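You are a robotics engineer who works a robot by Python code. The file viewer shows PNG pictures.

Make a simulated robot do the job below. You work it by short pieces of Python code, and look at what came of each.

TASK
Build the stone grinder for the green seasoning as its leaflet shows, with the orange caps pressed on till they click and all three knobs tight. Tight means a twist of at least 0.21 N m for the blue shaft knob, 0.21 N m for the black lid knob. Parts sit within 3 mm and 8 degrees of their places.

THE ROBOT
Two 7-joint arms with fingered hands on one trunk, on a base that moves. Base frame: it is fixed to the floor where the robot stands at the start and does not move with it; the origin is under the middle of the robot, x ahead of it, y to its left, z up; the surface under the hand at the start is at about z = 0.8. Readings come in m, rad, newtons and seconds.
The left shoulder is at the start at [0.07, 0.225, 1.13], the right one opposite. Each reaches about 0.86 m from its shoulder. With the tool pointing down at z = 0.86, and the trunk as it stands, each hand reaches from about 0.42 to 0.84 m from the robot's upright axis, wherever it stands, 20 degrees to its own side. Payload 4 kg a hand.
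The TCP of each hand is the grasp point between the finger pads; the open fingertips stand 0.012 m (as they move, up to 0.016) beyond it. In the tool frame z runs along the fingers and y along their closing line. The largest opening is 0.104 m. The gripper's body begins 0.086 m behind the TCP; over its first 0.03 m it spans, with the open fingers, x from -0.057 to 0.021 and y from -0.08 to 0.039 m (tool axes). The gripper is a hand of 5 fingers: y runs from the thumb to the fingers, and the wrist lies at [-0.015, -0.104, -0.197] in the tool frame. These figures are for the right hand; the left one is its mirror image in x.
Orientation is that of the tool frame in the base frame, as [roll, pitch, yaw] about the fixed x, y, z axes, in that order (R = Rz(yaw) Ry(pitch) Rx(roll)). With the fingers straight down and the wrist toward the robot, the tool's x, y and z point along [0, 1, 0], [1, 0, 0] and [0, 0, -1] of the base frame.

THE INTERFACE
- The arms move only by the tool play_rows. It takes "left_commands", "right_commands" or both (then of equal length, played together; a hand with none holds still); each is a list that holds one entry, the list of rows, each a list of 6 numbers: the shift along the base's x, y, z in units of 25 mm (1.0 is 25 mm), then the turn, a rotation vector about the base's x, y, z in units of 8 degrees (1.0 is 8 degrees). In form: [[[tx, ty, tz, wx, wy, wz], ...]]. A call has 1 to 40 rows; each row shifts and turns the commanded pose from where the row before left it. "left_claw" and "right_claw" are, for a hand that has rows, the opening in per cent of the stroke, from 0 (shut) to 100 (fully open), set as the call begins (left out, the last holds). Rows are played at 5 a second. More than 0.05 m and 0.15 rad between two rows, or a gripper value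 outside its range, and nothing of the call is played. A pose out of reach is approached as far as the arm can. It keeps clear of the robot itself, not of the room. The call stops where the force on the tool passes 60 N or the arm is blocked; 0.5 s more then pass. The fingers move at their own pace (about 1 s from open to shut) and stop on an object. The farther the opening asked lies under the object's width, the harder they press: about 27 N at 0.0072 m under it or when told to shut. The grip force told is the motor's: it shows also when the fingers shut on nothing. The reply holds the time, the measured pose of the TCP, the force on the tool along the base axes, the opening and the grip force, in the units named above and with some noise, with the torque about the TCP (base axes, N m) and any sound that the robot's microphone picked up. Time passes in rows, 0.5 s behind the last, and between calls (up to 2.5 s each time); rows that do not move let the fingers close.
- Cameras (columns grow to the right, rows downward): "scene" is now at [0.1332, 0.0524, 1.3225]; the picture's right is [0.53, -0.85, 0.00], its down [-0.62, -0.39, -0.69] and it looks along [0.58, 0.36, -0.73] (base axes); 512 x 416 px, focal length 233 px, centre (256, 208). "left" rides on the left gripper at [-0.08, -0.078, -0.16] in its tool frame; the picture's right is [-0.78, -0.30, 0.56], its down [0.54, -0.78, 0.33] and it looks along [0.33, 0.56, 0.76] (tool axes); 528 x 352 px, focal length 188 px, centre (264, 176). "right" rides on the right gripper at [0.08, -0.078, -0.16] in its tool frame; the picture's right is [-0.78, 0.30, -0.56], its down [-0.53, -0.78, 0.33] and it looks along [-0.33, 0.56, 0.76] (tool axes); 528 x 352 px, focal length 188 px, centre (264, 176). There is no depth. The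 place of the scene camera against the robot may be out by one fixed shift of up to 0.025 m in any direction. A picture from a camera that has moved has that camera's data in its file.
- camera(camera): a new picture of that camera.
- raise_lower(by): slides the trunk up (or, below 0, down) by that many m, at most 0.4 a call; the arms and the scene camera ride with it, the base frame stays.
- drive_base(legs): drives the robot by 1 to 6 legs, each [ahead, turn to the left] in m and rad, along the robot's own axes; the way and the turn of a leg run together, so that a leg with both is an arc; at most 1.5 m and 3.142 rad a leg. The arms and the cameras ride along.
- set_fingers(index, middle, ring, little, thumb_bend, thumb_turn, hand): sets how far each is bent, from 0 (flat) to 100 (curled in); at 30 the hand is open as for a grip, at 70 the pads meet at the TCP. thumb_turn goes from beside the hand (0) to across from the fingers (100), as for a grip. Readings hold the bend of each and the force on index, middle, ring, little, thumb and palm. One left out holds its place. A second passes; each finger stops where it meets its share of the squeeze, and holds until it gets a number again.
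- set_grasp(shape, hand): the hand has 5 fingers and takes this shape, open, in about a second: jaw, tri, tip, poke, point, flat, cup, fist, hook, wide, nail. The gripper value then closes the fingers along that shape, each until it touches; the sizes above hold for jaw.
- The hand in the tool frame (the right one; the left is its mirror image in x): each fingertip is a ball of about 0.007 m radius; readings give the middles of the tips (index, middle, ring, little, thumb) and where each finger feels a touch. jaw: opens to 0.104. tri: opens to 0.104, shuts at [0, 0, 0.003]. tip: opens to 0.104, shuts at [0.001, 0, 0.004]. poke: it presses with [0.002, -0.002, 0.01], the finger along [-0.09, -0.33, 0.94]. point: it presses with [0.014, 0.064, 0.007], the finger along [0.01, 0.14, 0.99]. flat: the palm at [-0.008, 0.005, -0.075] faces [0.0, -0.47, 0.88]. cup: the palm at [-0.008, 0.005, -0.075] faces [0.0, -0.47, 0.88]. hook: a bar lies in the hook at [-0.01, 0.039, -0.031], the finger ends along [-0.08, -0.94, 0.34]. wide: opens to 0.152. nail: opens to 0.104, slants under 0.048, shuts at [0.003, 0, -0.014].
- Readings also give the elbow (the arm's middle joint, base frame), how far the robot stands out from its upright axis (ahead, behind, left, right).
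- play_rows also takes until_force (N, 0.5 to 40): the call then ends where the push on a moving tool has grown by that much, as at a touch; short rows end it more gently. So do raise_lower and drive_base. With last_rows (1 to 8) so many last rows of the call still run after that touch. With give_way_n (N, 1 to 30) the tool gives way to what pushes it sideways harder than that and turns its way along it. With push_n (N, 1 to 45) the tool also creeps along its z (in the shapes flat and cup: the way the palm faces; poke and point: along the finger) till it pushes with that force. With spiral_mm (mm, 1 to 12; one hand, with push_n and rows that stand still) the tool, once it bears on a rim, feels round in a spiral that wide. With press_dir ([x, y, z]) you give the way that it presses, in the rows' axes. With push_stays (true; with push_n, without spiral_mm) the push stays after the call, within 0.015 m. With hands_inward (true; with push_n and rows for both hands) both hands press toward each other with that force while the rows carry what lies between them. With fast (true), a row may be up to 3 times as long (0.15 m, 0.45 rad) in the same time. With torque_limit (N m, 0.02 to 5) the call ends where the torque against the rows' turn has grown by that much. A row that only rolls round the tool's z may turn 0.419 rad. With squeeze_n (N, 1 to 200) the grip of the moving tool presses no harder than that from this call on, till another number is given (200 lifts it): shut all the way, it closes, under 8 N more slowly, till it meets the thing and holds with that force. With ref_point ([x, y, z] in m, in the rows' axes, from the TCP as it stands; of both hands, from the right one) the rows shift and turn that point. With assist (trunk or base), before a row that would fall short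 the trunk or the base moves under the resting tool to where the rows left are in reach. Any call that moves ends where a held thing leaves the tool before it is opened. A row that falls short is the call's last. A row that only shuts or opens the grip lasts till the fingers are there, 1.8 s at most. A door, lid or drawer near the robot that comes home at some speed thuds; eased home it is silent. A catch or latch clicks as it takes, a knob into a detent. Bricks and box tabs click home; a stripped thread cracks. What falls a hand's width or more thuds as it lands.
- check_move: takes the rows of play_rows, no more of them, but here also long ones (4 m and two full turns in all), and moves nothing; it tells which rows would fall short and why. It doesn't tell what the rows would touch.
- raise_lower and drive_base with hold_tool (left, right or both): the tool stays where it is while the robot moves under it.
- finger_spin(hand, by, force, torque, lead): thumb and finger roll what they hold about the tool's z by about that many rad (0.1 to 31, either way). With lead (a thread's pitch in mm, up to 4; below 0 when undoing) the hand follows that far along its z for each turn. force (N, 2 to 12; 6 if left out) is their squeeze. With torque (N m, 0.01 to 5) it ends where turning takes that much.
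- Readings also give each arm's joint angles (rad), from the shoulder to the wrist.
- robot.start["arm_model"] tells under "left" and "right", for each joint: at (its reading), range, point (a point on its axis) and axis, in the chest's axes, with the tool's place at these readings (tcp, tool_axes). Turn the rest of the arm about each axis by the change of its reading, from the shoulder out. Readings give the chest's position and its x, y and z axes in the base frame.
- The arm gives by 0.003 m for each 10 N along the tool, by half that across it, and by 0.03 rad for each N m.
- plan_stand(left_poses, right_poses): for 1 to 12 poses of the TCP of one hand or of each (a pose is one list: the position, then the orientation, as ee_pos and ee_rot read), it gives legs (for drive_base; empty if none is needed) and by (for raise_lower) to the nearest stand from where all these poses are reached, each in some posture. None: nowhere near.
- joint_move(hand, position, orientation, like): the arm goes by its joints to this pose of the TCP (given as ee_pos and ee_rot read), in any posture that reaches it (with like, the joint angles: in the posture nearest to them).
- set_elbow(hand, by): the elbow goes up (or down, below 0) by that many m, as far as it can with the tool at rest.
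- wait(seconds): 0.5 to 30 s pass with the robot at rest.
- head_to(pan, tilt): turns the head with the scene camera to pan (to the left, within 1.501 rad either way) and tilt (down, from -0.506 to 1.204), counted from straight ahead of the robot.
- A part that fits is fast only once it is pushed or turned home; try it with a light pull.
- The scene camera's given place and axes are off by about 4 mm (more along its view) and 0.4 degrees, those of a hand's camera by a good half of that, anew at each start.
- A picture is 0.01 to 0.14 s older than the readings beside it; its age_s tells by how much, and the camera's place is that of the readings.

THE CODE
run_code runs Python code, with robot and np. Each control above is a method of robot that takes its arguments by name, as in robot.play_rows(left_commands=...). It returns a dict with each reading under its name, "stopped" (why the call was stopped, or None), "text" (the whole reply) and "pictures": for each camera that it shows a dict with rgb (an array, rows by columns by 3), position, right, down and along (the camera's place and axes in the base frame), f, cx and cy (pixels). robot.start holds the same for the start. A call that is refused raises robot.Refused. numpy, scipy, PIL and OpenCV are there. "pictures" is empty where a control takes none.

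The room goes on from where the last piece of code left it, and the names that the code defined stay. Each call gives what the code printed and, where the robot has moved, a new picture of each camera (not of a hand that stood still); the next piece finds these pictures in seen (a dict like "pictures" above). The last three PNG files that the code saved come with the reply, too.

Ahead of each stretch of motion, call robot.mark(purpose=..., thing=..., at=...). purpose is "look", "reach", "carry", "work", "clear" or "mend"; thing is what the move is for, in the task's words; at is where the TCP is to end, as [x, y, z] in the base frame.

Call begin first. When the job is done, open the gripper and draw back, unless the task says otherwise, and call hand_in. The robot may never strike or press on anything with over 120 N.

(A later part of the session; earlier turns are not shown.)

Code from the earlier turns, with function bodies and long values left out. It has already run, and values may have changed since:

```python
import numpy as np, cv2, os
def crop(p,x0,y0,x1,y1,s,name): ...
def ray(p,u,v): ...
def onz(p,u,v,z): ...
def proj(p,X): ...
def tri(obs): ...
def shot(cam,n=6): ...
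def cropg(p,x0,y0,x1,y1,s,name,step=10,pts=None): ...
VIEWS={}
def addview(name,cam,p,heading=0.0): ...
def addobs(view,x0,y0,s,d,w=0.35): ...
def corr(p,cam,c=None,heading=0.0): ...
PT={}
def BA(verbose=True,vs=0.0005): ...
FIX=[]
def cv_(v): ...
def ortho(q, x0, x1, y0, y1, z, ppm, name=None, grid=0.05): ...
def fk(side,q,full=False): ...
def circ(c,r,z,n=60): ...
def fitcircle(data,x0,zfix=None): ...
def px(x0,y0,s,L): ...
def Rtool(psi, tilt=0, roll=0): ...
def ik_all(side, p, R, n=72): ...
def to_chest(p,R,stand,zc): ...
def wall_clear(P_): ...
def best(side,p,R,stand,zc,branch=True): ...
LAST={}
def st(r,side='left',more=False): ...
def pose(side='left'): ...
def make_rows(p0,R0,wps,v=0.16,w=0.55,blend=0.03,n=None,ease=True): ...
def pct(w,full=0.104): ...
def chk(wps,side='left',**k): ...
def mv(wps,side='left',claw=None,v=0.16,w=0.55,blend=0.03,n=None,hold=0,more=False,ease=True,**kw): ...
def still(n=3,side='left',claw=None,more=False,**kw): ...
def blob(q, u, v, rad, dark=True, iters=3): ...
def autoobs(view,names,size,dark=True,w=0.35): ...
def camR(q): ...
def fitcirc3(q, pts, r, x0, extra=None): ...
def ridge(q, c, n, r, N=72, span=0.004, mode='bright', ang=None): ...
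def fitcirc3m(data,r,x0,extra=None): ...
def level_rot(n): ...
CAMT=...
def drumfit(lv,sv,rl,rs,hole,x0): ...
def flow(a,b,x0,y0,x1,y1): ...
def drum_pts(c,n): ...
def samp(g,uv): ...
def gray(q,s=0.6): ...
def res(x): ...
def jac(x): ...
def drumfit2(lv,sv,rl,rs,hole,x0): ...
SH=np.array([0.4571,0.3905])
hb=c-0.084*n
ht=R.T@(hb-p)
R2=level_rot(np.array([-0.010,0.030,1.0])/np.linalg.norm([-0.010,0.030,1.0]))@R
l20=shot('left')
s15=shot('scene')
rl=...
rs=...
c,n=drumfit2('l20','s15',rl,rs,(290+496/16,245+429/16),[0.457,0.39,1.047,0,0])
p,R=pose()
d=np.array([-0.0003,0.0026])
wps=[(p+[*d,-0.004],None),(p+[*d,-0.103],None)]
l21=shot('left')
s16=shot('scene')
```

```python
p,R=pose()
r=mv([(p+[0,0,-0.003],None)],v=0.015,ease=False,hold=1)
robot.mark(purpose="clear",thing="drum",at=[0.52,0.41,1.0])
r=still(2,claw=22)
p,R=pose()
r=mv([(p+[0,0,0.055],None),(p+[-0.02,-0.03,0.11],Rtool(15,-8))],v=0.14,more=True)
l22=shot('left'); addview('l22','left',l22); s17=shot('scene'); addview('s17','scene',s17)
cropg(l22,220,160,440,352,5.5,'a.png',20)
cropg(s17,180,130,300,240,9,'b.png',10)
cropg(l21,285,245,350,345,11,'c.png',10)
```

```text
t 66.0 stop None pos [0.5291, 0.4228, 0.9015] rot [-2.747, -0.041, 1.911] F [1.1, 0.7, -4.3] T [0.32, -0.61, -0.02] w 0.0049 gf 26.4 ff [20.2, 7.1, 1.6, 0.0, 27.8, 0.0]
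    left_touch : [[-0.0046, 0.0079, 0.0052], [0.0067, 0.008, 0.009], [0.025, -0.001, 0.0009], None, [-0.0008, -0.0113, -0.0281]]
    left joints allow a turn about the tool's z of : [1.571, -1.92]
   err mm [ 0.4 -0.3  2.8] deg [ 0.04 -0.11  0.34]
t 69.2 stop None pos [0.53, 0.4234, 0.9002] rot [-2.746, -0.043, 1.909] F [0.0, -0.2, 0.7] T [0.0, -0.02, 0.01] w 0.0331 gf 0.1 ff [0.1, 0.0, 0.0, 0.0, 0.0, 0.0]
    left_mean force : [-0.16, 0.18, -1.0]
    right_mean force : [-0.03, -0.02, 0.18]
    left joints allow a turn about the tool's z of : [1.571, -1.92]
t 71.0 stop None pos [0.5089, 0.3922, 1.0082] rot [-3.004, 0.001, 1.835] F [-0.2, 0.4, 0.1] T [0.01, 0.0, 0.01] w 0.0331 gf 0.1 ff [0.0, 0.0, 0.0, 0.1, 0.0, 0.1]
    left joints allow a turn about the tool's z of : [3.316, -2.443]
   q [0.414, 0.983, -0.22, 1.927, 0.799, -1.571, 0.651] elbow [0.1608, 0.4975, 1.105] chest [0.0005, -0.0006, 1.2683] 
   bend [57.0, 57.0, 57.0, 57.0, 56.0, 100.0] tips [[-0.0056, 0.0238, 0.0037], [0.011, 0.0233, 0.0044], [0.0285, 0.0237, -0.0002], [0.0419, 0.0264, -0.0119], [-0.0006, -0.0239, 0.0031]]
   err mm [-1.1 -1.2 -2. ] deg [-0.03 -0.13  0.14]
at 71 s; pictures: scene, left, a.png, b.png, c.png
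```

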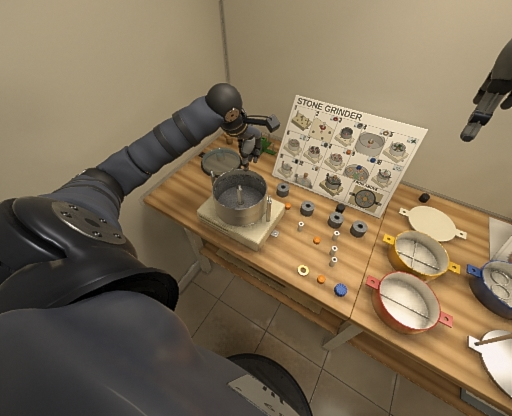

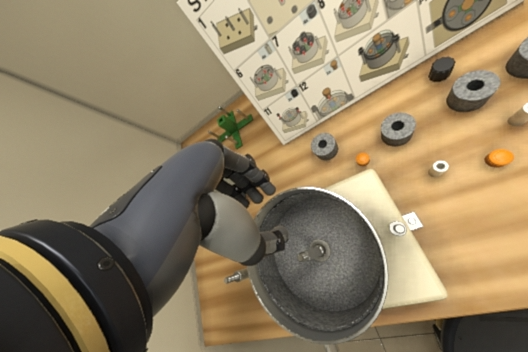

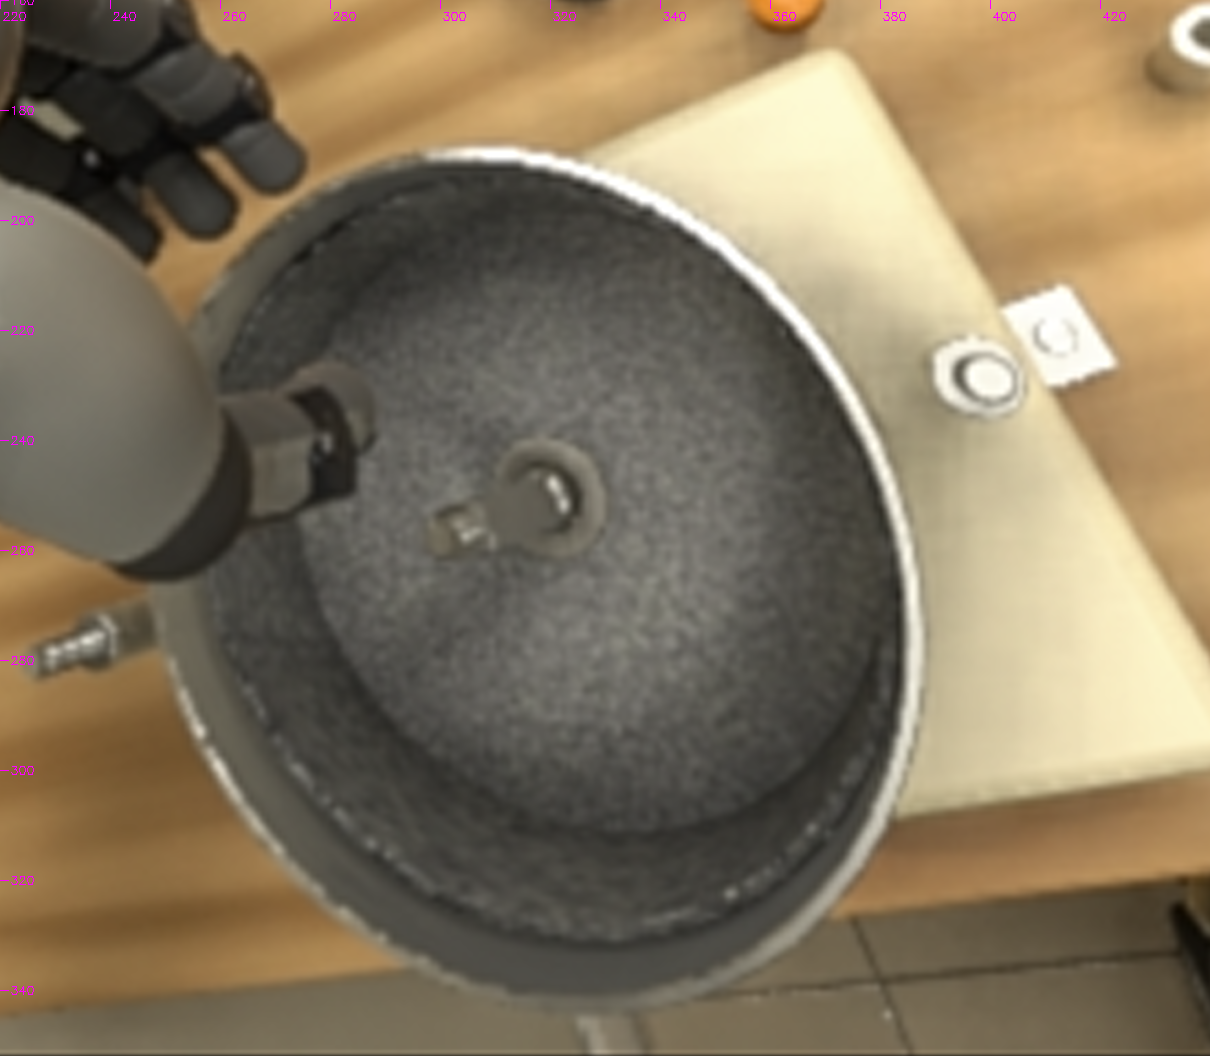

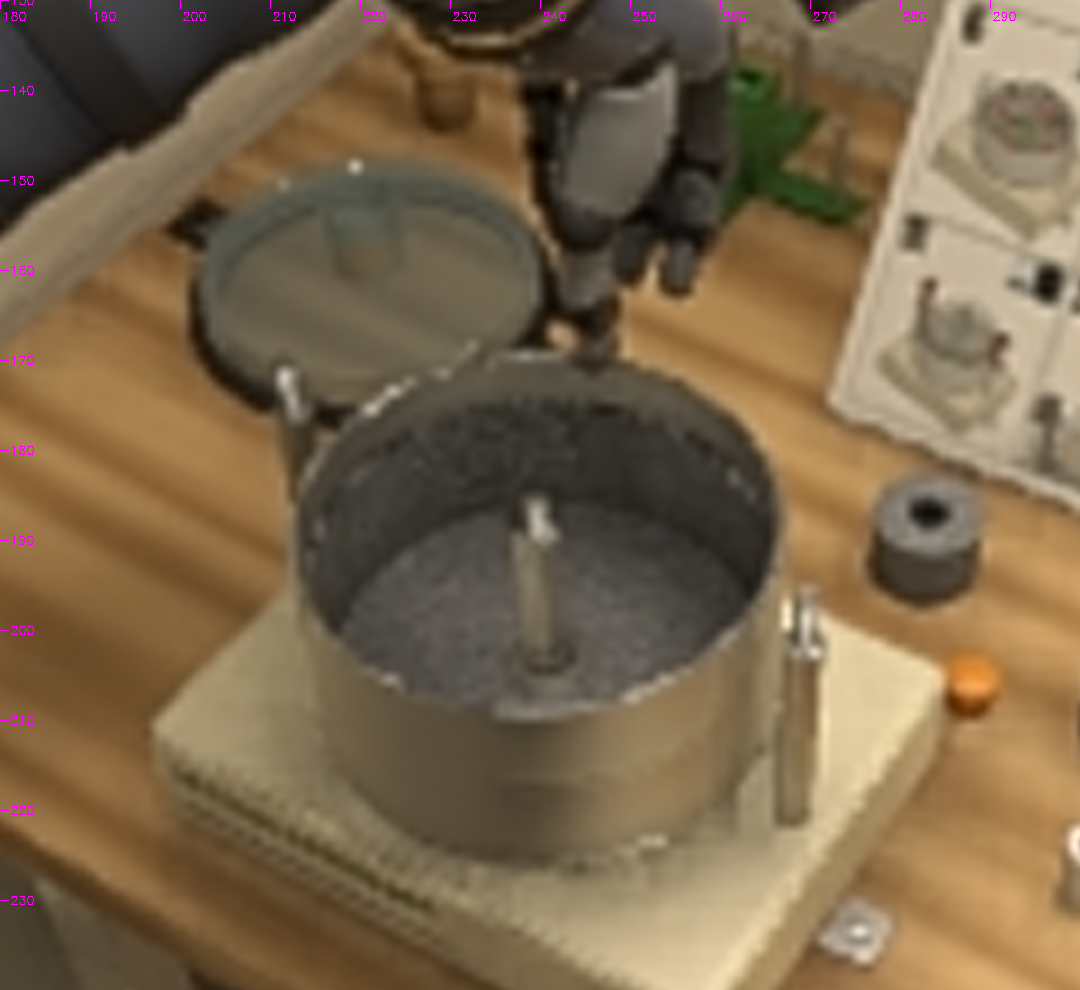

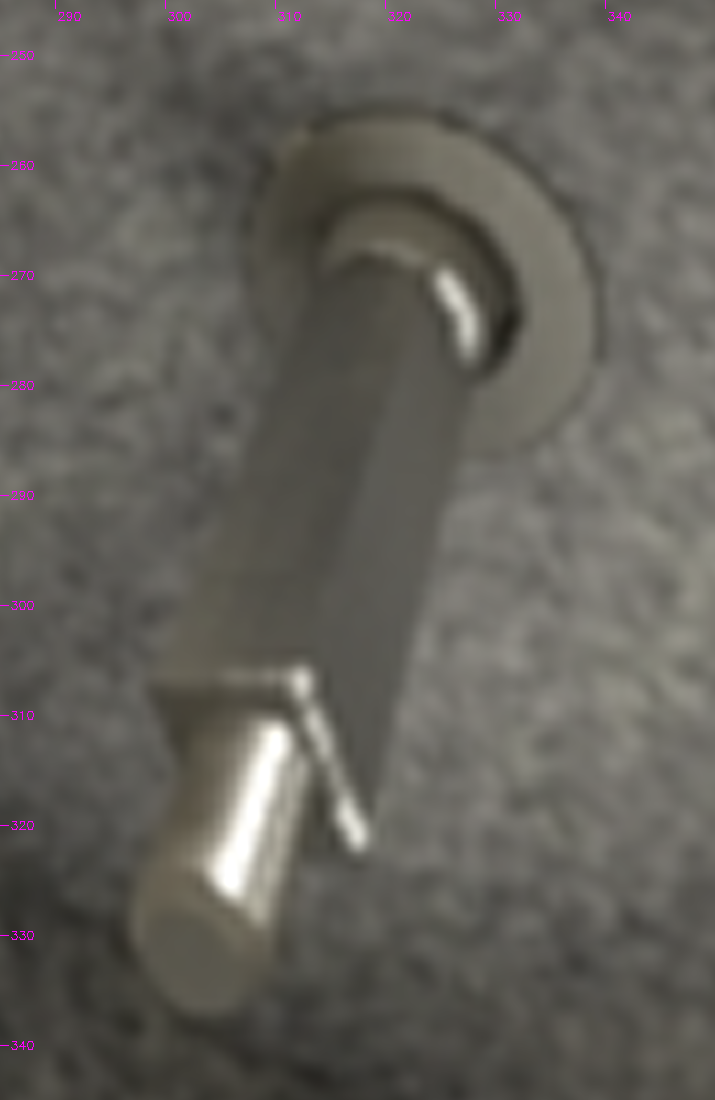

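```python
autoobs('l21',['st1','st2'],0.013); autoobs('l22',['st1','st2','st3'],0.013); autoobs('l22',['bush1'],0.007)
addobs('l21',285,245,11,dict(shaft=(203,941)),0.4)
addobs('l22',220,160,5.5,dict(postR=(988,377),shaft=(447,537)),0.5)
addobs('l21',235,0,1,{})
BA(False); print(PT['shaft'],PT['postR'],PT['postL'])
q=cv_('l21')
for z in (0.938,0.941,0.944):
    C=np.array([onz(q,285+u/11,245+v/11,z) for u,v in[(148,683),(302,680),(361,845)]]); 
    print(z,'centre',((C[0]+C[2])/2)[:2],'sides',np.linalg.norm(C[1]-C[0]).round(4),np.linalg.norm(C[2]-C[1]).round(4),'angles',np.degrees(np.arctan2(*(C[0]-C[1])[[1,0]])).round(1),np.degrees(np.arctan2(*(C[1]-C[2])[[1,0]])).round(1))
rl=px(220,160,5.5,[(250,255),(340,182),(480,155),(620,183),(740,255),(840,380),(895,510),(915,640),(895,780),(840,890),(740,970),(610,1003),(470,975),(345,915),(240,800),(180,690)])
rs=px(180,130,9,[(297,540),(310,470),(372,405),(440,365),(530,354),(680,385),(750,440),(780,520),(765,600),(715,660),(650,690),(530,714),(400,685),(325,625)])
c,n=drumfit('l22','s17',rl,rs,(220+551/5.5,160+497/5.5),[0.457,0.39,0.95,0,0])
print(PT['yel'])
robot.mark(purpose="reach",thing="yellow washer",at=[0.425,0.12,0.812])
r=st(robot.set_grasp(shape='nail',hand='left'))
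y=PT['yel']
wps=[([0.49,0.21,1.005],Rtool(5,-4)),([0.435,0.125,0.92],Rtool(0)),([y[0],y[1],0.845],Rtool(0))]
chk(wps,v=0.2)
```

```text
st1 [327.5 100.3] [-0.6 -0.7]; st2 [461.   67.8] [-0.9 -0.9]; 
st1 [322.7 144. ] [-0.4 -0. ]; st2 [397.8 125.7] [-0.6  0.1]; st3 [475.6  85.2] [-1.   0.2]; 
bush1 [440.8 166.2] [-0.9  0. ]; 
[0.4577 0.39   0.9561] [0.4725 0.29   0.9701] [0.4437 0.4915 0.97  ]
0.938 centre [0.4554 0.3919] sides 0.0107 0.0102 angles 95.0 8.1
0.941 centre [0.4575 0.3907] sides 0.0105 0.01 angles 95.0 8.1
0.944 centre [0.4596 0.3895] sides 0.0102 0.0098 angles 95.0 8.1
c [0.4579 0.3892 0.9488] n [-0.0013  0.0028  1.    ] tilt 0.2 rms 0.5
in tool [ 0.0105 -0.0414  0.0657] [ 0.0021 -0.1377 -0.9905] lowest 0.8645094099759179
[0.4248 0.121  0.808 ]
t 71.9 stop None pos [0.5091, 0.3923, 1.0079] rot [-3.004, 0.002, 1.837] F [0.1, -0.1, -0.5] T [0.0, 0.01, 0.0] w 0.098 gf 0.1 ff [0.1, 0.0, 0.0, 0.0, 0.0, 0.0]
12 rows; every row is in reach
at 72 s; pictures: scene, left
```

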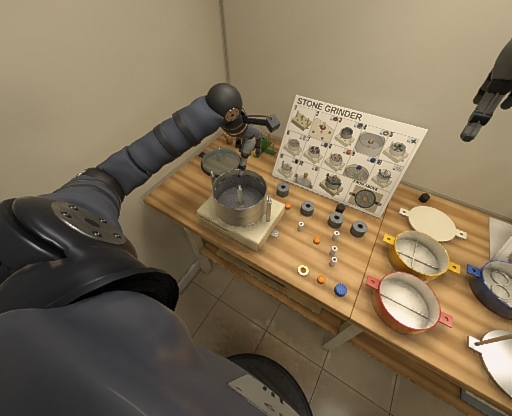

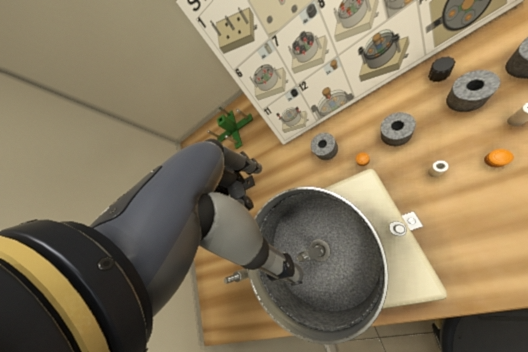

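```python
SH=np.array([0.4577,0.3904])
wps=[([0.49,0.21,1.005],Rtool(5,-4)),([0.435,0.125,0.92],Rtool(0)),([y[0],y[1],0.86],Rtool(0)),([y[0],y[1],0.826],Rtool(0))]
r=mv(wps,claw=pct(0.042),v=0.18,more=True)
l23=shot('left'); addview('l23','left',l23)
autoobs('l23',['bush2','bush3','bush4'],0.007); autoobs('l23',['st3','st4'],0.013)
p,R=pose(); tips=np.array(LAST['left_fingertips'])@R.T+p
cropg(l23,240,170,320,260,12,'a.png',10,pts=proj(cv_('l23'),np.vstack([tips,circ(y,0.0155,y[2]),circ(y,0.0087,y[2],20)])))
```

```text
t 77.1 stop None pos [0.4244, 0.1206, 0.8246] rot [3.137, -0.004, 1.57] F [-0.2, -0.3, 0.1] T [-0.02, -0.03, -0.02] w 0.0418 gf 0.1 ff [0.0, 0.0, 0.0, 0.1, 0.0, 0.0]
    left joints allow a turn about the tool's z of : [4.363, -1.222]
   q [0.225, 0.574, -0.897, 2.072, -0.016, -1.375, 1.021] elbow [0.1462, 0.3925, 0.9934] chest [0.0006, -0.0008, 1.2684] 
   bend [63.0, 93.0, 95.0, 96.0, 42.0, 100.0] tips [[-0.0007, 0.0281, -0.0144], [0.0086, -0.004, -0.0481], [0.025, -0.0074, -0.0549], [0.0365, -0.0082, -0.0611], [-0.0007, -0.0294, -0.0148]]
   err mm [-0.4 -0.4 -1.4] deg [ 0.23 -0.26 -0.05]
bush2 [240.8 104.5] [0.7 0.5]; bush3 [262.8 117.7] [0.8 0.5]; bush4 [283.5 126.2] [0.9 0.5]; 
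st3 [220.6  97.6] [0.5 0.3]; st4 [252.1  59.1] [0.6 0.3];
at 77 s; pictures: scene, left, a.png
```

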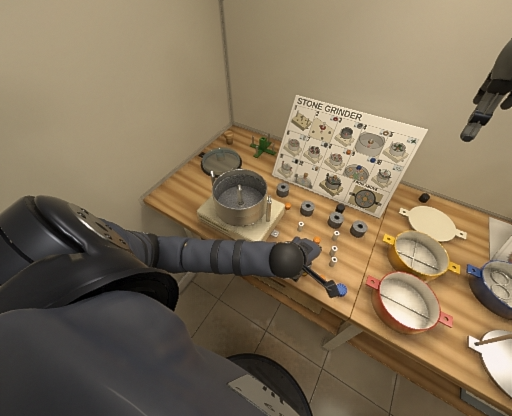

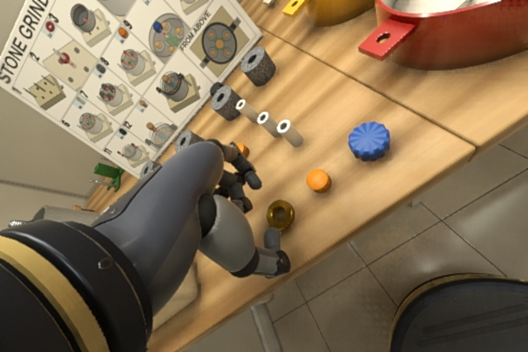

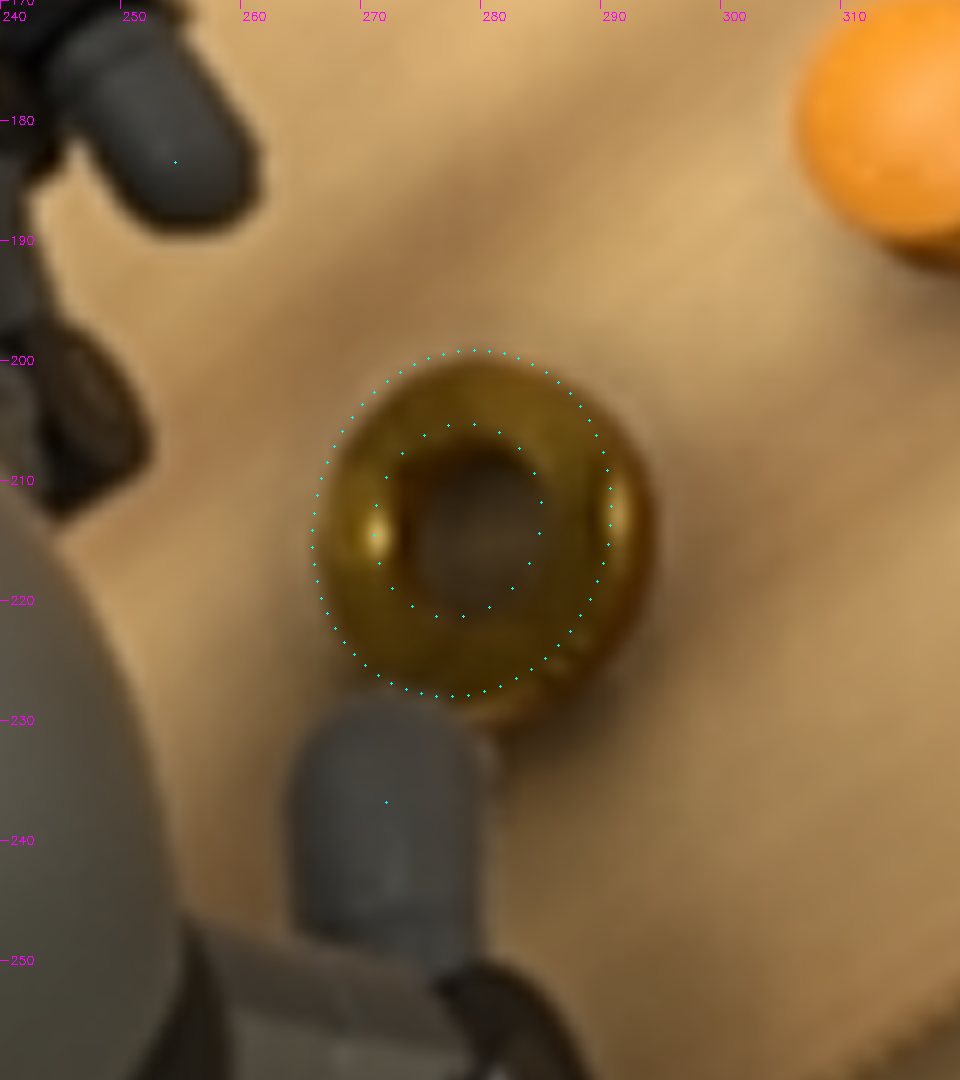

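```python
CT_LOG=[np.array(a) for a in[(-0.0824,-0.0787,-0.1584),(-0.0813,-0.0777,-0.1591),(-0.0818,-0.0793,-0.159),(-0.0834,-0.0769,-0.1604)]]
def toolcam(pic=None,log=True):
    if pic is not None and log:
        p,R=pose(); CT_LOG.append(R.T@(pic['position']-p))
    c=dict(CAMT); c['position']=np.mean(CT_LOG,0)
    if pic is not None: c['rgb']=pic['rgb']
    return corr(c,'left')
def intool(u,v,zt):  # point of pixel (u,v) on the plane z_tool = zt
    return onz(toolcam(),u,v,zt)
toolcam(l23); print(CT_LOG[-1])
p,R=pose(); X=intool(279.3,214.3,p[2]-0.808); print('washer in tool',X)
d=R@np.array([X[0]+0.0007,X[1]+0.0006,0])
r=mv([(p+d+[0,0,-0.006],None),(p+d+[0,0,-0.022],None)],v=0.02,ease=False,blend=0.002,until_force=3,more=True)
```

```text
[-0.0821 -0.0794 -0.161 ]
washer in tool [-0.0015 -0.0008  0.0166]
t 78.7 stop None pos [0.4249, 0.1206, 0.8043] rot [3.137, -0.004, 1.57] F [0.2, -0.2, -0.1] T [-0.01, 0.02, -0.01] w 0.0418 gf 0.1 ff [0.1, 0.1, 0.0, 0.0, 0.0, 0.0]
    left joints allow a turn about the tool's z of : [4.363, -1.396]
   q [0.202, 0.565, -0.908, 2.016, -0.049, -1.314, 1.033] elbow [0.1385, 0.3898, 0.9914] chest [0.0006, -0.0008, 1.2684] 
   bend [63.0, 93.0, 95.0, 96.0, 42.0, 100.0] tips [[-0.0007, 0.0281, -0.0144], [0.0086, -0.004, -0.0481], [0.025, -0.0074, -0.0549], [0.0365, -0.0082, -0.0611], [-0.0007, -0.0294, -0.0148]]
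   err mm [0.7 0.8 1.7] deg [0. 0. 0.]
at 79 s; pictures: scene, left
```

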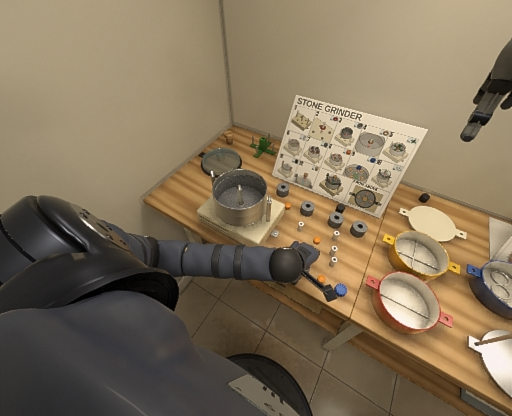

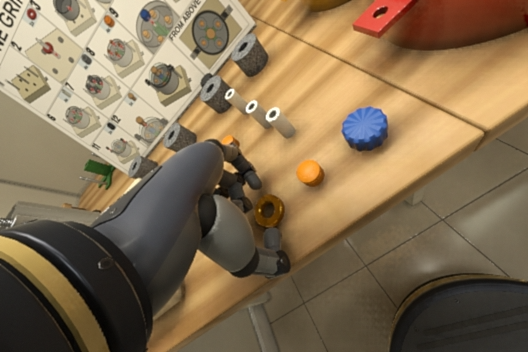

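```python
p,R=pose()
r=mv([(p+[0,0,-0.012],None)],v=0.012,ease=False,until_force=2.5,more=True)
l24=shot('left'); addview('l24','left',l24); toolcam(l24)
p,R=pose(); qt=toolcam()
cropg(l24,230,170,310,260,12,'a.png',10,pts=proj(qt,np.vstack([LAST['left_fingertips'],circ([-0.0007,-0.0006],0.0155,p[2]-0.808),circ([-0.0007,-0.0006],0.0087,p[2]-0.808,20)])))
```

```text
t 80.7 stop stopped in row 6 (left hand): the force on the tool changed by as much as was asked; the commanded pose now lies on the row's line, as far along as the tool got pos [0.4235, 0.121, 0.7929] rot [3.137, -0.004, 1.57] F [-0.5, 0.1, 0.5] T [-0.02, 0.01, -0.01] w 0.0418 gf 0.1 ff [0.5, 0.1, 0.0, 0.1, 0.1, 0.0]
    left_touch : [[-0.005, 0.0243, -0.0073], None, None, None, None]
    left joints allow a turn about the tool's z of : [4.363, -1.396]
    stopped in row 6 (left hand) : the force on the tool changed by as much as was asked; the commanded pose now lies on the row's line, as far along as the tool got
   q [0.206, 0.569, -0.93, 1.984, -0.059, -1.283, 1.058] elbow [0.1385, 0.3898, 0.9914] chest [0.0005, -0.0007, 1.2684] 
   bend [64.0, 93.0, 95.0, 96.0, 42.0, 100.0] tips [[-0.0019, 0.0283, -0.0136], [0.0086, -0.004, -0.0481], [0.025, -0.0074, -0.0549], [0.0365, -0.0082, -0.0611], [-0.0007, -0.0294, -0.0148]]
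   err mm [-1.4  0.4  0.6] deg [0. 0. 0.]
at 81 s; pictures: scene, left, a.png
```

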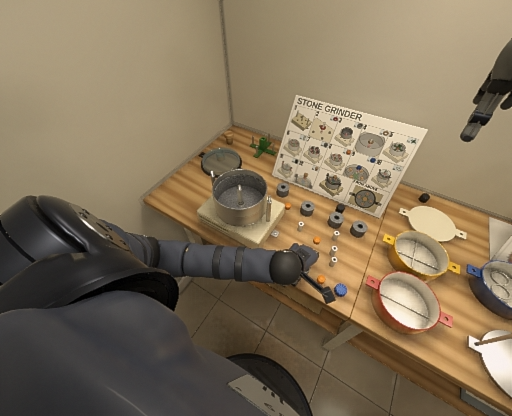

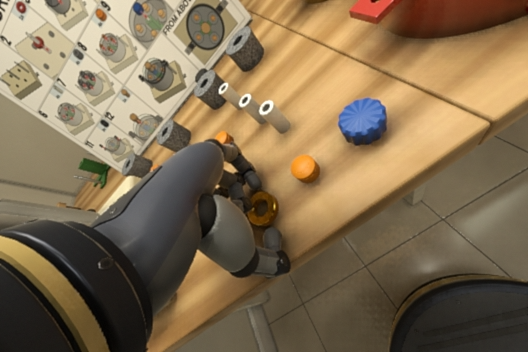

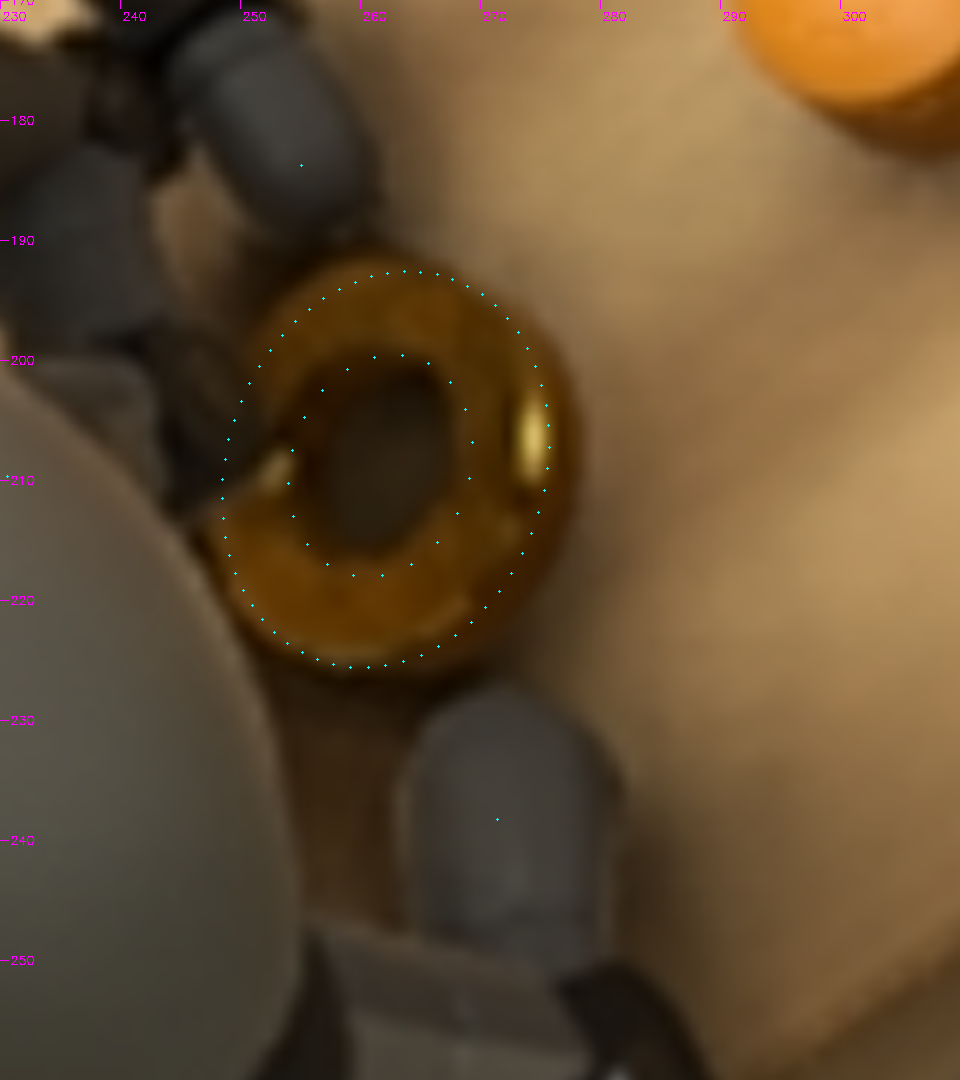

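```python
addobs('l23',240,170,12,dict(yel=(472,532)),0.4)
addobs('l24',230,170,12,dict(yel=(374,455)),0.4)
autoobs('l24',['bush2','bush3','bush4'],0.007); autoobs('l24',['st3','st4'],0.013)
FIX[:]=[('red',2,0.805,0.0003),('yel',2,0.8045,0.0004)]
BA()
for k in sorted(PT): print(k,PT[k],end='; ')
print()
for v in VIEWS:
    if np.abs(VIEWS[v]['d']).max()>0.0007: print(v,VIEWS[v]['d'])
p,R=pose(); print('washer in tool',intool(230+374/12,170+455/12,-0.0073-0.0045))
```

```text
bush2 [223.3  88.3] [1. 0.]; bush3 [244.9 100.3] [1.1 0.1]; bush4 [266.1 107.7] [1.1 0.2]; 
st3 [204.2  83.3] [ 0.9 -0.1]; st4 [237.8  40.5] [1.1 0. ]; 
scene [ 0.0013  0.0009 -0.0034  0.0025  0.0005  0.0071  0.0009 -0.0128 -0.0015]
left [-0.0012  0.0006  0.006  -0.0019 -0.0031  0.0023]
right [-0.0001  0.0023  0.0052 -0.0012  0.0029  0.0007]
l0 0.22 [('crear', array([0.2, 0.7])), ('lfBR', array([-0.5, -0.7]))]
l19 0.24 [('pad1', array([-0.1,  0.7]))]
l2 0.23 [('lfBR', array([-0.5, -0.8]))]
l20 0.12 []
l21 0.07 []
l22 0.2 []
l23 0.1 []
l24 0.08 []
l3 0.45 [('postR', array([ 0.2, -1.8]))]
l4 0.09 []
l6 0.1 []
l7 0.07 []
l8 0.15 []
r0 0.21 [('lfBR', array([-0.3,  1. ]))]
r1 0.13 []
s0 0.32 [('postR', array([ 0.1, -0.9])), ('postL', array([-0.4, -1.6])), ('crear', array([ 0.3, -0.6])), ('lfBR', array([-0.5,  0.8]))]
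s2 0.42 [('postR', array([-0. , -0.6])), ('postL', array([-0.3, -1.9]))]
s3 0.49 [('postR', array([ 0.1, -1.3])), ('postL', array([-0.3, -1.9])), ('shaft', array([ 0.2, -0.6]))]
bk1 [0.695  0.1427 0.8248]; blue [0.4402 0.0093 0.8164]; bolt [0.4773 0.2602 0.8008]; bush1 [0.5411 0.2069 0.8341]; bush2 [0.582  0.1021 0.8341]; bush3 [0.5295 0.0818 0.8341]; bush4 [0.4966 0.0652 0.834 ]; cap1 [0.5939 0.2927 0.812 ]; cap2 [0.5371 0.1408 0.812 ]; cap3 [0.4337 0.0657 0.812 ]; crear [ 0.8277 -0.0343  0.8118]; dhole [0.4086 0.6333 0.8143]; earR [0.6301 0.5446 0.8009]; lear [ 0.6547 -0.0287  0.844 ]; lfBL [0.6869 0.4342 0.8029]; lfBR [0.7537 0.0212 0.8028]; lfTL [0.8339 0.4569 1.0646]; lfTR [0.8984 0.0443 1.0646]; pad1 [0.5075 0.353  0.8601]; pad2 [0.495  0.4394 0.8601]; pad3 [0.4086 0.4274 0.8601]; pad4 [0.4207 0.3406 0.8601]; postL [0.4438 0.4908 0.9679]; postLb [0.443  0.4922 0.8558]; postR [0.4724 0.2891 0.9681]; postRb [0.4715 0.2894 0.8557]; rear [ 0.4966 -0.0443  0.8439]; red [0.4282 0.1963 0.8051]; shaft [0.4576 0.3891 0.9543]; shaftb [0.4572 0.3903 0.8558]; spF [0.8492 0.5763 0.8494]; spH [0.7984 0.5692 0.8558]; spL [0.7906 0.6211 0.8495]; spN [0.7469 0.5615 0.8495]; spR [0.8041 0.5174 0.8495]; st1 [0.6386 0.3476 0.8325]; st2 [0.621  0.2306 0.8324]; st3 [0.6383 0.1313 0.8324]; st4 [0.6545 0.0572 0.8324]; yel [0.4247 0.12   0.8046]; 
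l0 [ 0.0001  0.0002  0.0004 -0.0008 -0.0006  0.0004]
r0 [-0.0004  0.0001 -0.0001 -0.0002 -0.0008  0.0004]
r1 [ 0.0004  0.      0.0003  0.0001  0.0012 -0.0003]
l2 [ 0.0006  0.0006 -0.0009 -0.0001  0.0009  0.0005]
l3 [ 0.0004 -0.0005  0.0004  0.      0.0007  0.0002]
l7 [-0.0001  0.001   0.0002 -0.0009 -0.0002  0.0006]
washer in tool [-0.0007  0.001  -0.0118]
at 81 s; pictures: none, as the robot has not moved
```

```python
r=still(2,claw=0,squeeze_n=6,push_n=3,more=True)
robot.mark(purpose="carry",thing="yellow washer",at=[0.458,0.39,0.91])
p,R=pose()
r=mv([(p+[0,0,0.032],None)],n=4,ease=False,more=True)
l25=shot('left'); addview('l25','left',l25); qt=toolcam(l25)
cropg(l25,230,170,310,260,12,'a.png',10,pts=proj(qt,np.vstack([LAST['left_fingertips'],circ([-0.0007,-0.0006],0.0155,-0.012),circ([-0.0007,-0.0006],0.0087,-0.012,20)])))
```

```text
t 82.8 stop None pos [0.4235, 0.1211, 0.7929] rot [3.134, -0.004, 1.573] F [-0.8, 0.6, 4.3] T [0.02, 0.0, 0.01] w 0.0262 gf 6.3 ff [7.6, 0.1, 0.0, 0.0, 7.2, 0.0]
    left_mean force : [-0.93, 0.98, 3.83]
    left_touch : [[-0.001, 0.0151, -0.0101], None, None, None, [-0.0005, -0.0152, -0.0092]]
    right_mean force : [-0.19, -0.16, 0.07]
    left joints allow a turn about the tool's z of : [4.363, -1.396]
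   q [0.206, 0.569, -0.93, 1.983, -0.059, -1.281, 1.058] elbow [0.1385, 0.3898, 0.9914] chest [-0.0006, 0.0018, 1.2686] 
   bend [71.0, 100.0, 100.0, 100.0, 50.0, 100.0] tips [[-0.0029, 0.0202, -0.0148], [0.0084, -0.0031, -0.0584], [0.0251, -0.0058, -0.0636], [0.0359, -0.006, -0.0699], [-0.0024, -0.0228, -0.0148]]
t 84.1 stop None pos [0.4247, 0.1199, 0.8241] rot [3.137, -0.002, 1.57] F [-0.2, 0.5, -0.4] T [-0.03, 0.04, -0.02] w 0.0257 gf 6.1 ff [5.5, 0.1, 0.1, 0.0, 5.5, 0.1]
    left_touch : [[-0.001, 0.0153, -0.0119], None, None, None, [0.0005, -0.0158, -0.0097]]
    left joints allow a turn about the tool's z of : [4.363, -1.222]
   q [0.227, 0.576, -0.906, 2.066, -0.019, -1.368, 1.028] elbow [0.1471, 0.3927, 0.9933] chest [0.0011, -0.0003, 1.2679] 
   bend [71.0, 100.0, 100.0, 100.0, 50.0, 100.0] tips [[-0.0031, 0.0201, -0.0131], [0.0087, -0.0017, -0.0587], [0.0247, -0.0043, -0.0663], [0.0372, -0.0051, -0.0712], [-0.0024, -0.0228, -0.0148]]
   err mm [ 1.2 -1.2 -0.8] deg [-0.11  0.17 -0.17]
at 84 s; pictures: scene, left, a.png
```

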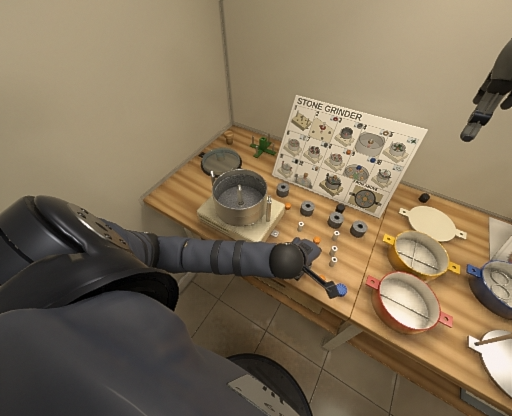

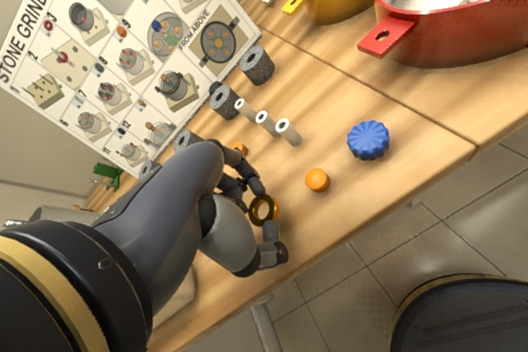

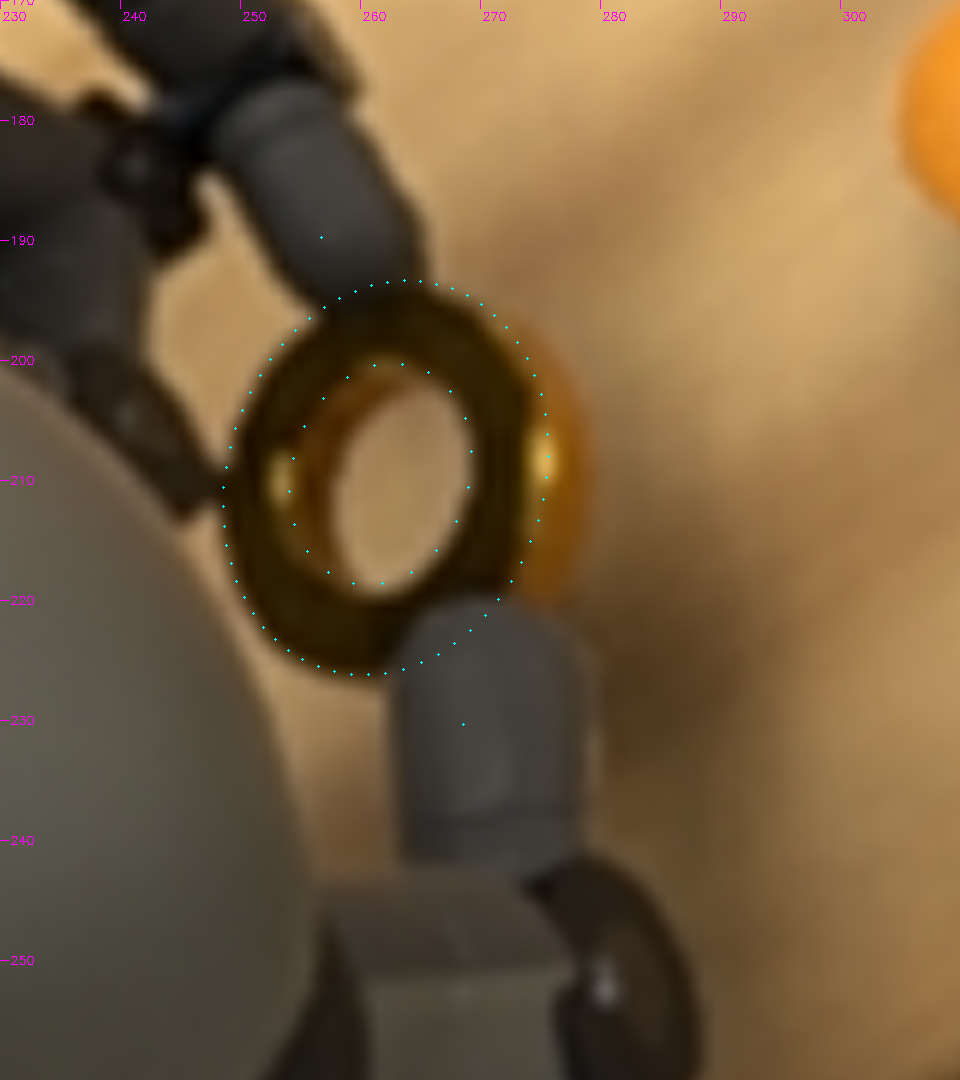

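```python
SH=np.array([0.4577,0.3899])
Ry=Rtool(8); hw=np.array([-0.0007,-0.0006,-0.0075])
pt=np.array([*SH,0.966])-Ry@hw
wps=[([0.47,0.16,0.995],Rtool(3)),([pt[0],pt[1],0.995],Ry),(pt,Ry)]
r=mv(wps,v=0.2,blend=0.025,more=True)
l26=shot('left'); addview('l26','left',l26); qt=toolcam(l26); s18=shot('scene'); addview('s18','scene',s18)
autoobs('l26',['st1','st2','st3'],0.013); autoobs('l26',['bush1'],0.007)
cropg(l26,235,175,325,255,12,'a.png',10,pts=np.vstack([proj(qt,np.vstack([circ([-0.0007,-0.0006],0.0155,-0.012),circ([-0.0007,-0.0006],0.0087,-0.012,20)])),proj(cv_('l26'),np.vstack([circ(SH,0.004,0.954,16),circ(SH,0.015,0.875,30)]))]))
cropg(s18,215,160,265,210,20,'b.png',10)
```

```text
t 87.2 stop None pos [0.4582, 0.3909, 0.9569] rot [-3.135, -0.001, 1.706] F [0.7, -0.9, 0.0] T [0.01, -0.01, -0.02] w 0.0254 gf 6.2 ff [5.4, 0.0, 0.0, 0.1, 5.4, 0.0]
    left_touch : [[0.0, 0.0149, -0.0106], None, None, None, [-0.0001, -0.0158, -0.0096]]
    left joints allow a turn about the tool's z of : [3.665, -1.047]
   q [-0.11, 1.187, -0.042, 2.122, 0.749, -1.145, 0.737] elbow [0.078, 0.5293, 1.1427] chest [0.0011, -0.0002, 1.2677] 
   bend [71.0, 100.0, 100.0, 100.0, 50.0, 100.0] tips [[-0.0031, 0.0201, -0.0131], [0.0087, -0.0017, -0.0587], [0.0247, -0.0043, -0.0663], [0.0372, -0.0051, -0.0712], [-0.0024, -0.0228, -0.0148]]
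   err mm [ 0.   0.2 -1.6] deg [ 0.01  0.38 -0.25]
st1 [302.9 125.4] [-0.5  0.2]; st2 [371.9  93.7] [-0.6  0.1]; st3 [439.1  43.6] [-0.8  0.3]; 
bush1 [419.8 119.9] [-0.5  0.2];
at 87 s; pictures: scene, left, a.png, b.png
```

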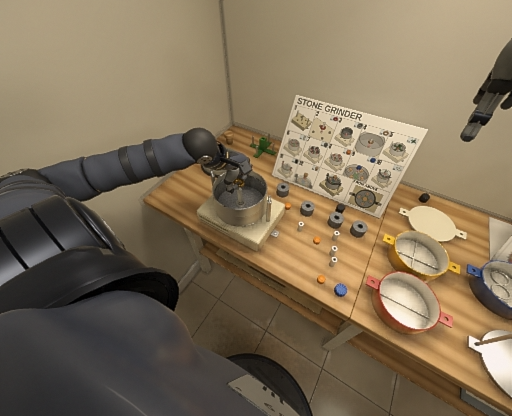

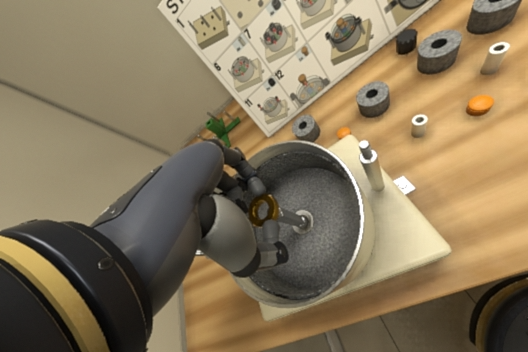

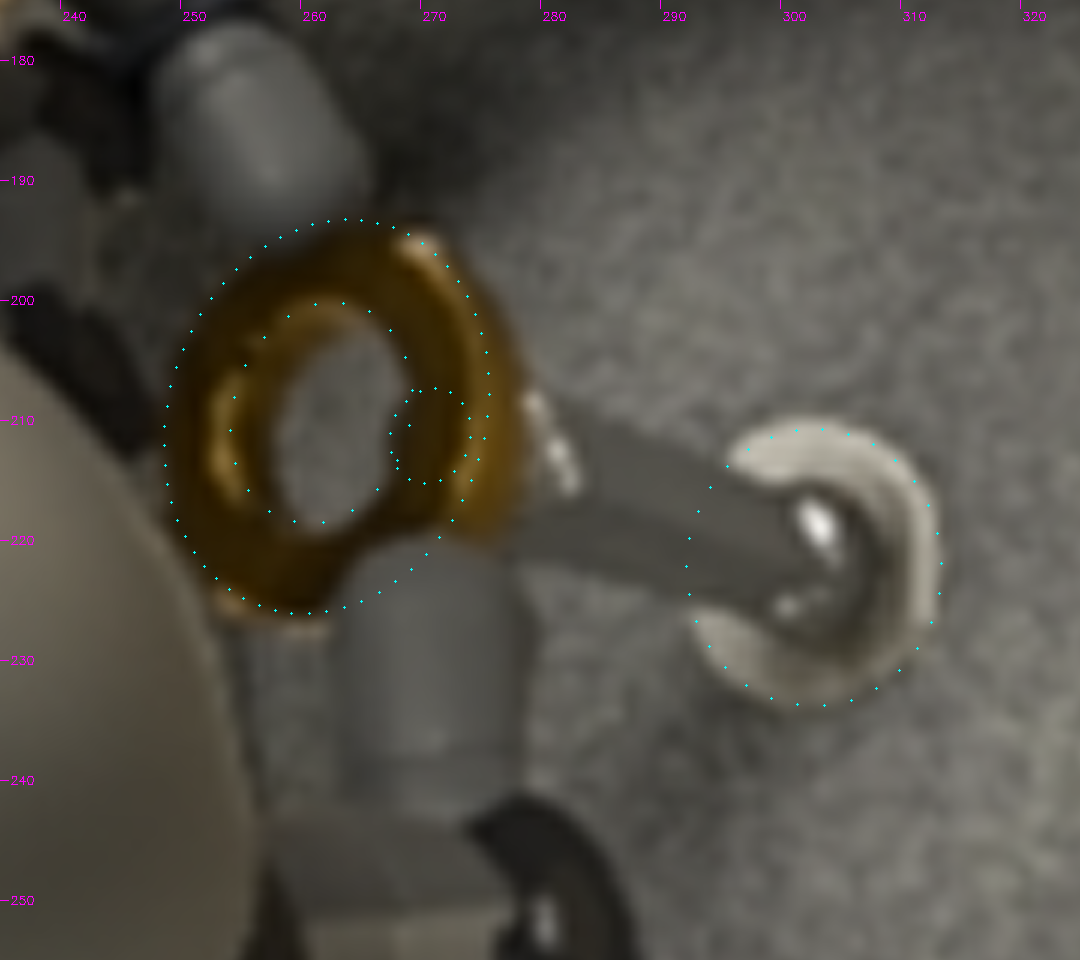

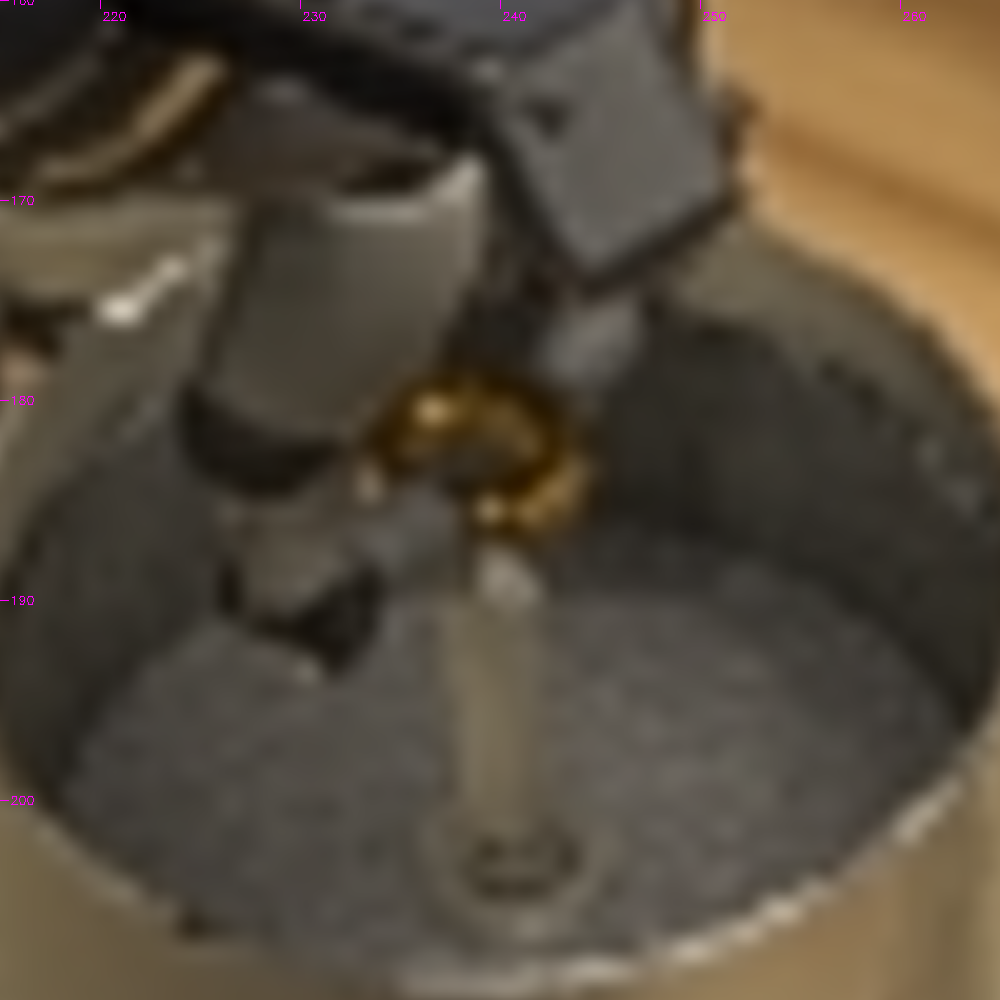

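```python
p,R=pose(); d=R@np.array([0.0008,0,0])
r=mv([(p+d+[0,0,-0.005],None),(p+d+[0,0,-0.055],None)],v=0.025,ease=False,blend=0.002,until_force=2,more=True)
l27=shot('left'); addview('l27','left',l27); qt=toolcam(l27)
cropg(l27,215,155,335,275,9,'a.png',10)
```

```text
t 89.3 stop stopped in row 8 (left hand): the force on the tool changed by as much as was asked; the commanded pose now lies on the row's line, as far along as the tool got pos [0.4576, 0.392, 0.9284] rot [-3.135, -0.002, 1.706] F [0.0, 0.3, -1.3] T [-0.01, 0.02, 0.01] w 0.025 gf 6.1 ff [5.7, 0.0, 0.0, 0.0, 5.3, 0.0]
    left_touch : [[-0.0015, 0.0148, -0.0095], None, None, None, [0.0002, -0.0155, -0.0097]]
    left joints allow a turn about the tool's z of : [3.665, -1.047]
    stopped in row 8 (left hand) : the force on the tool changed by as much as was asked; the commanded pose now lies on the row's line, as far along as the tool got
   q [-0.122, 1.14, -0.086, 2.082, 0.684, -1.098, 0.724] elbow [0.0716, 0.5253, 1.1269] chest [0.0012, -0.0002, 1.2676] 
   bend [71.0, 100.0, 100.0, 100.0, 50.0, 100.0] tips [[-0.0031, 0.0201, -0.0131], [0.0087, -0.0017, -0.0587], [0.0247, -0.0043, -0.0663], [0.0372, -0.0051, -0.0712], [-0.0024, -0.0228, -0.0148]]
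   err mm [-0.5  0.3 26.5] deg [0.06 0.01 0.  ]
at 89 s; pictures: scene, left, a.png
```

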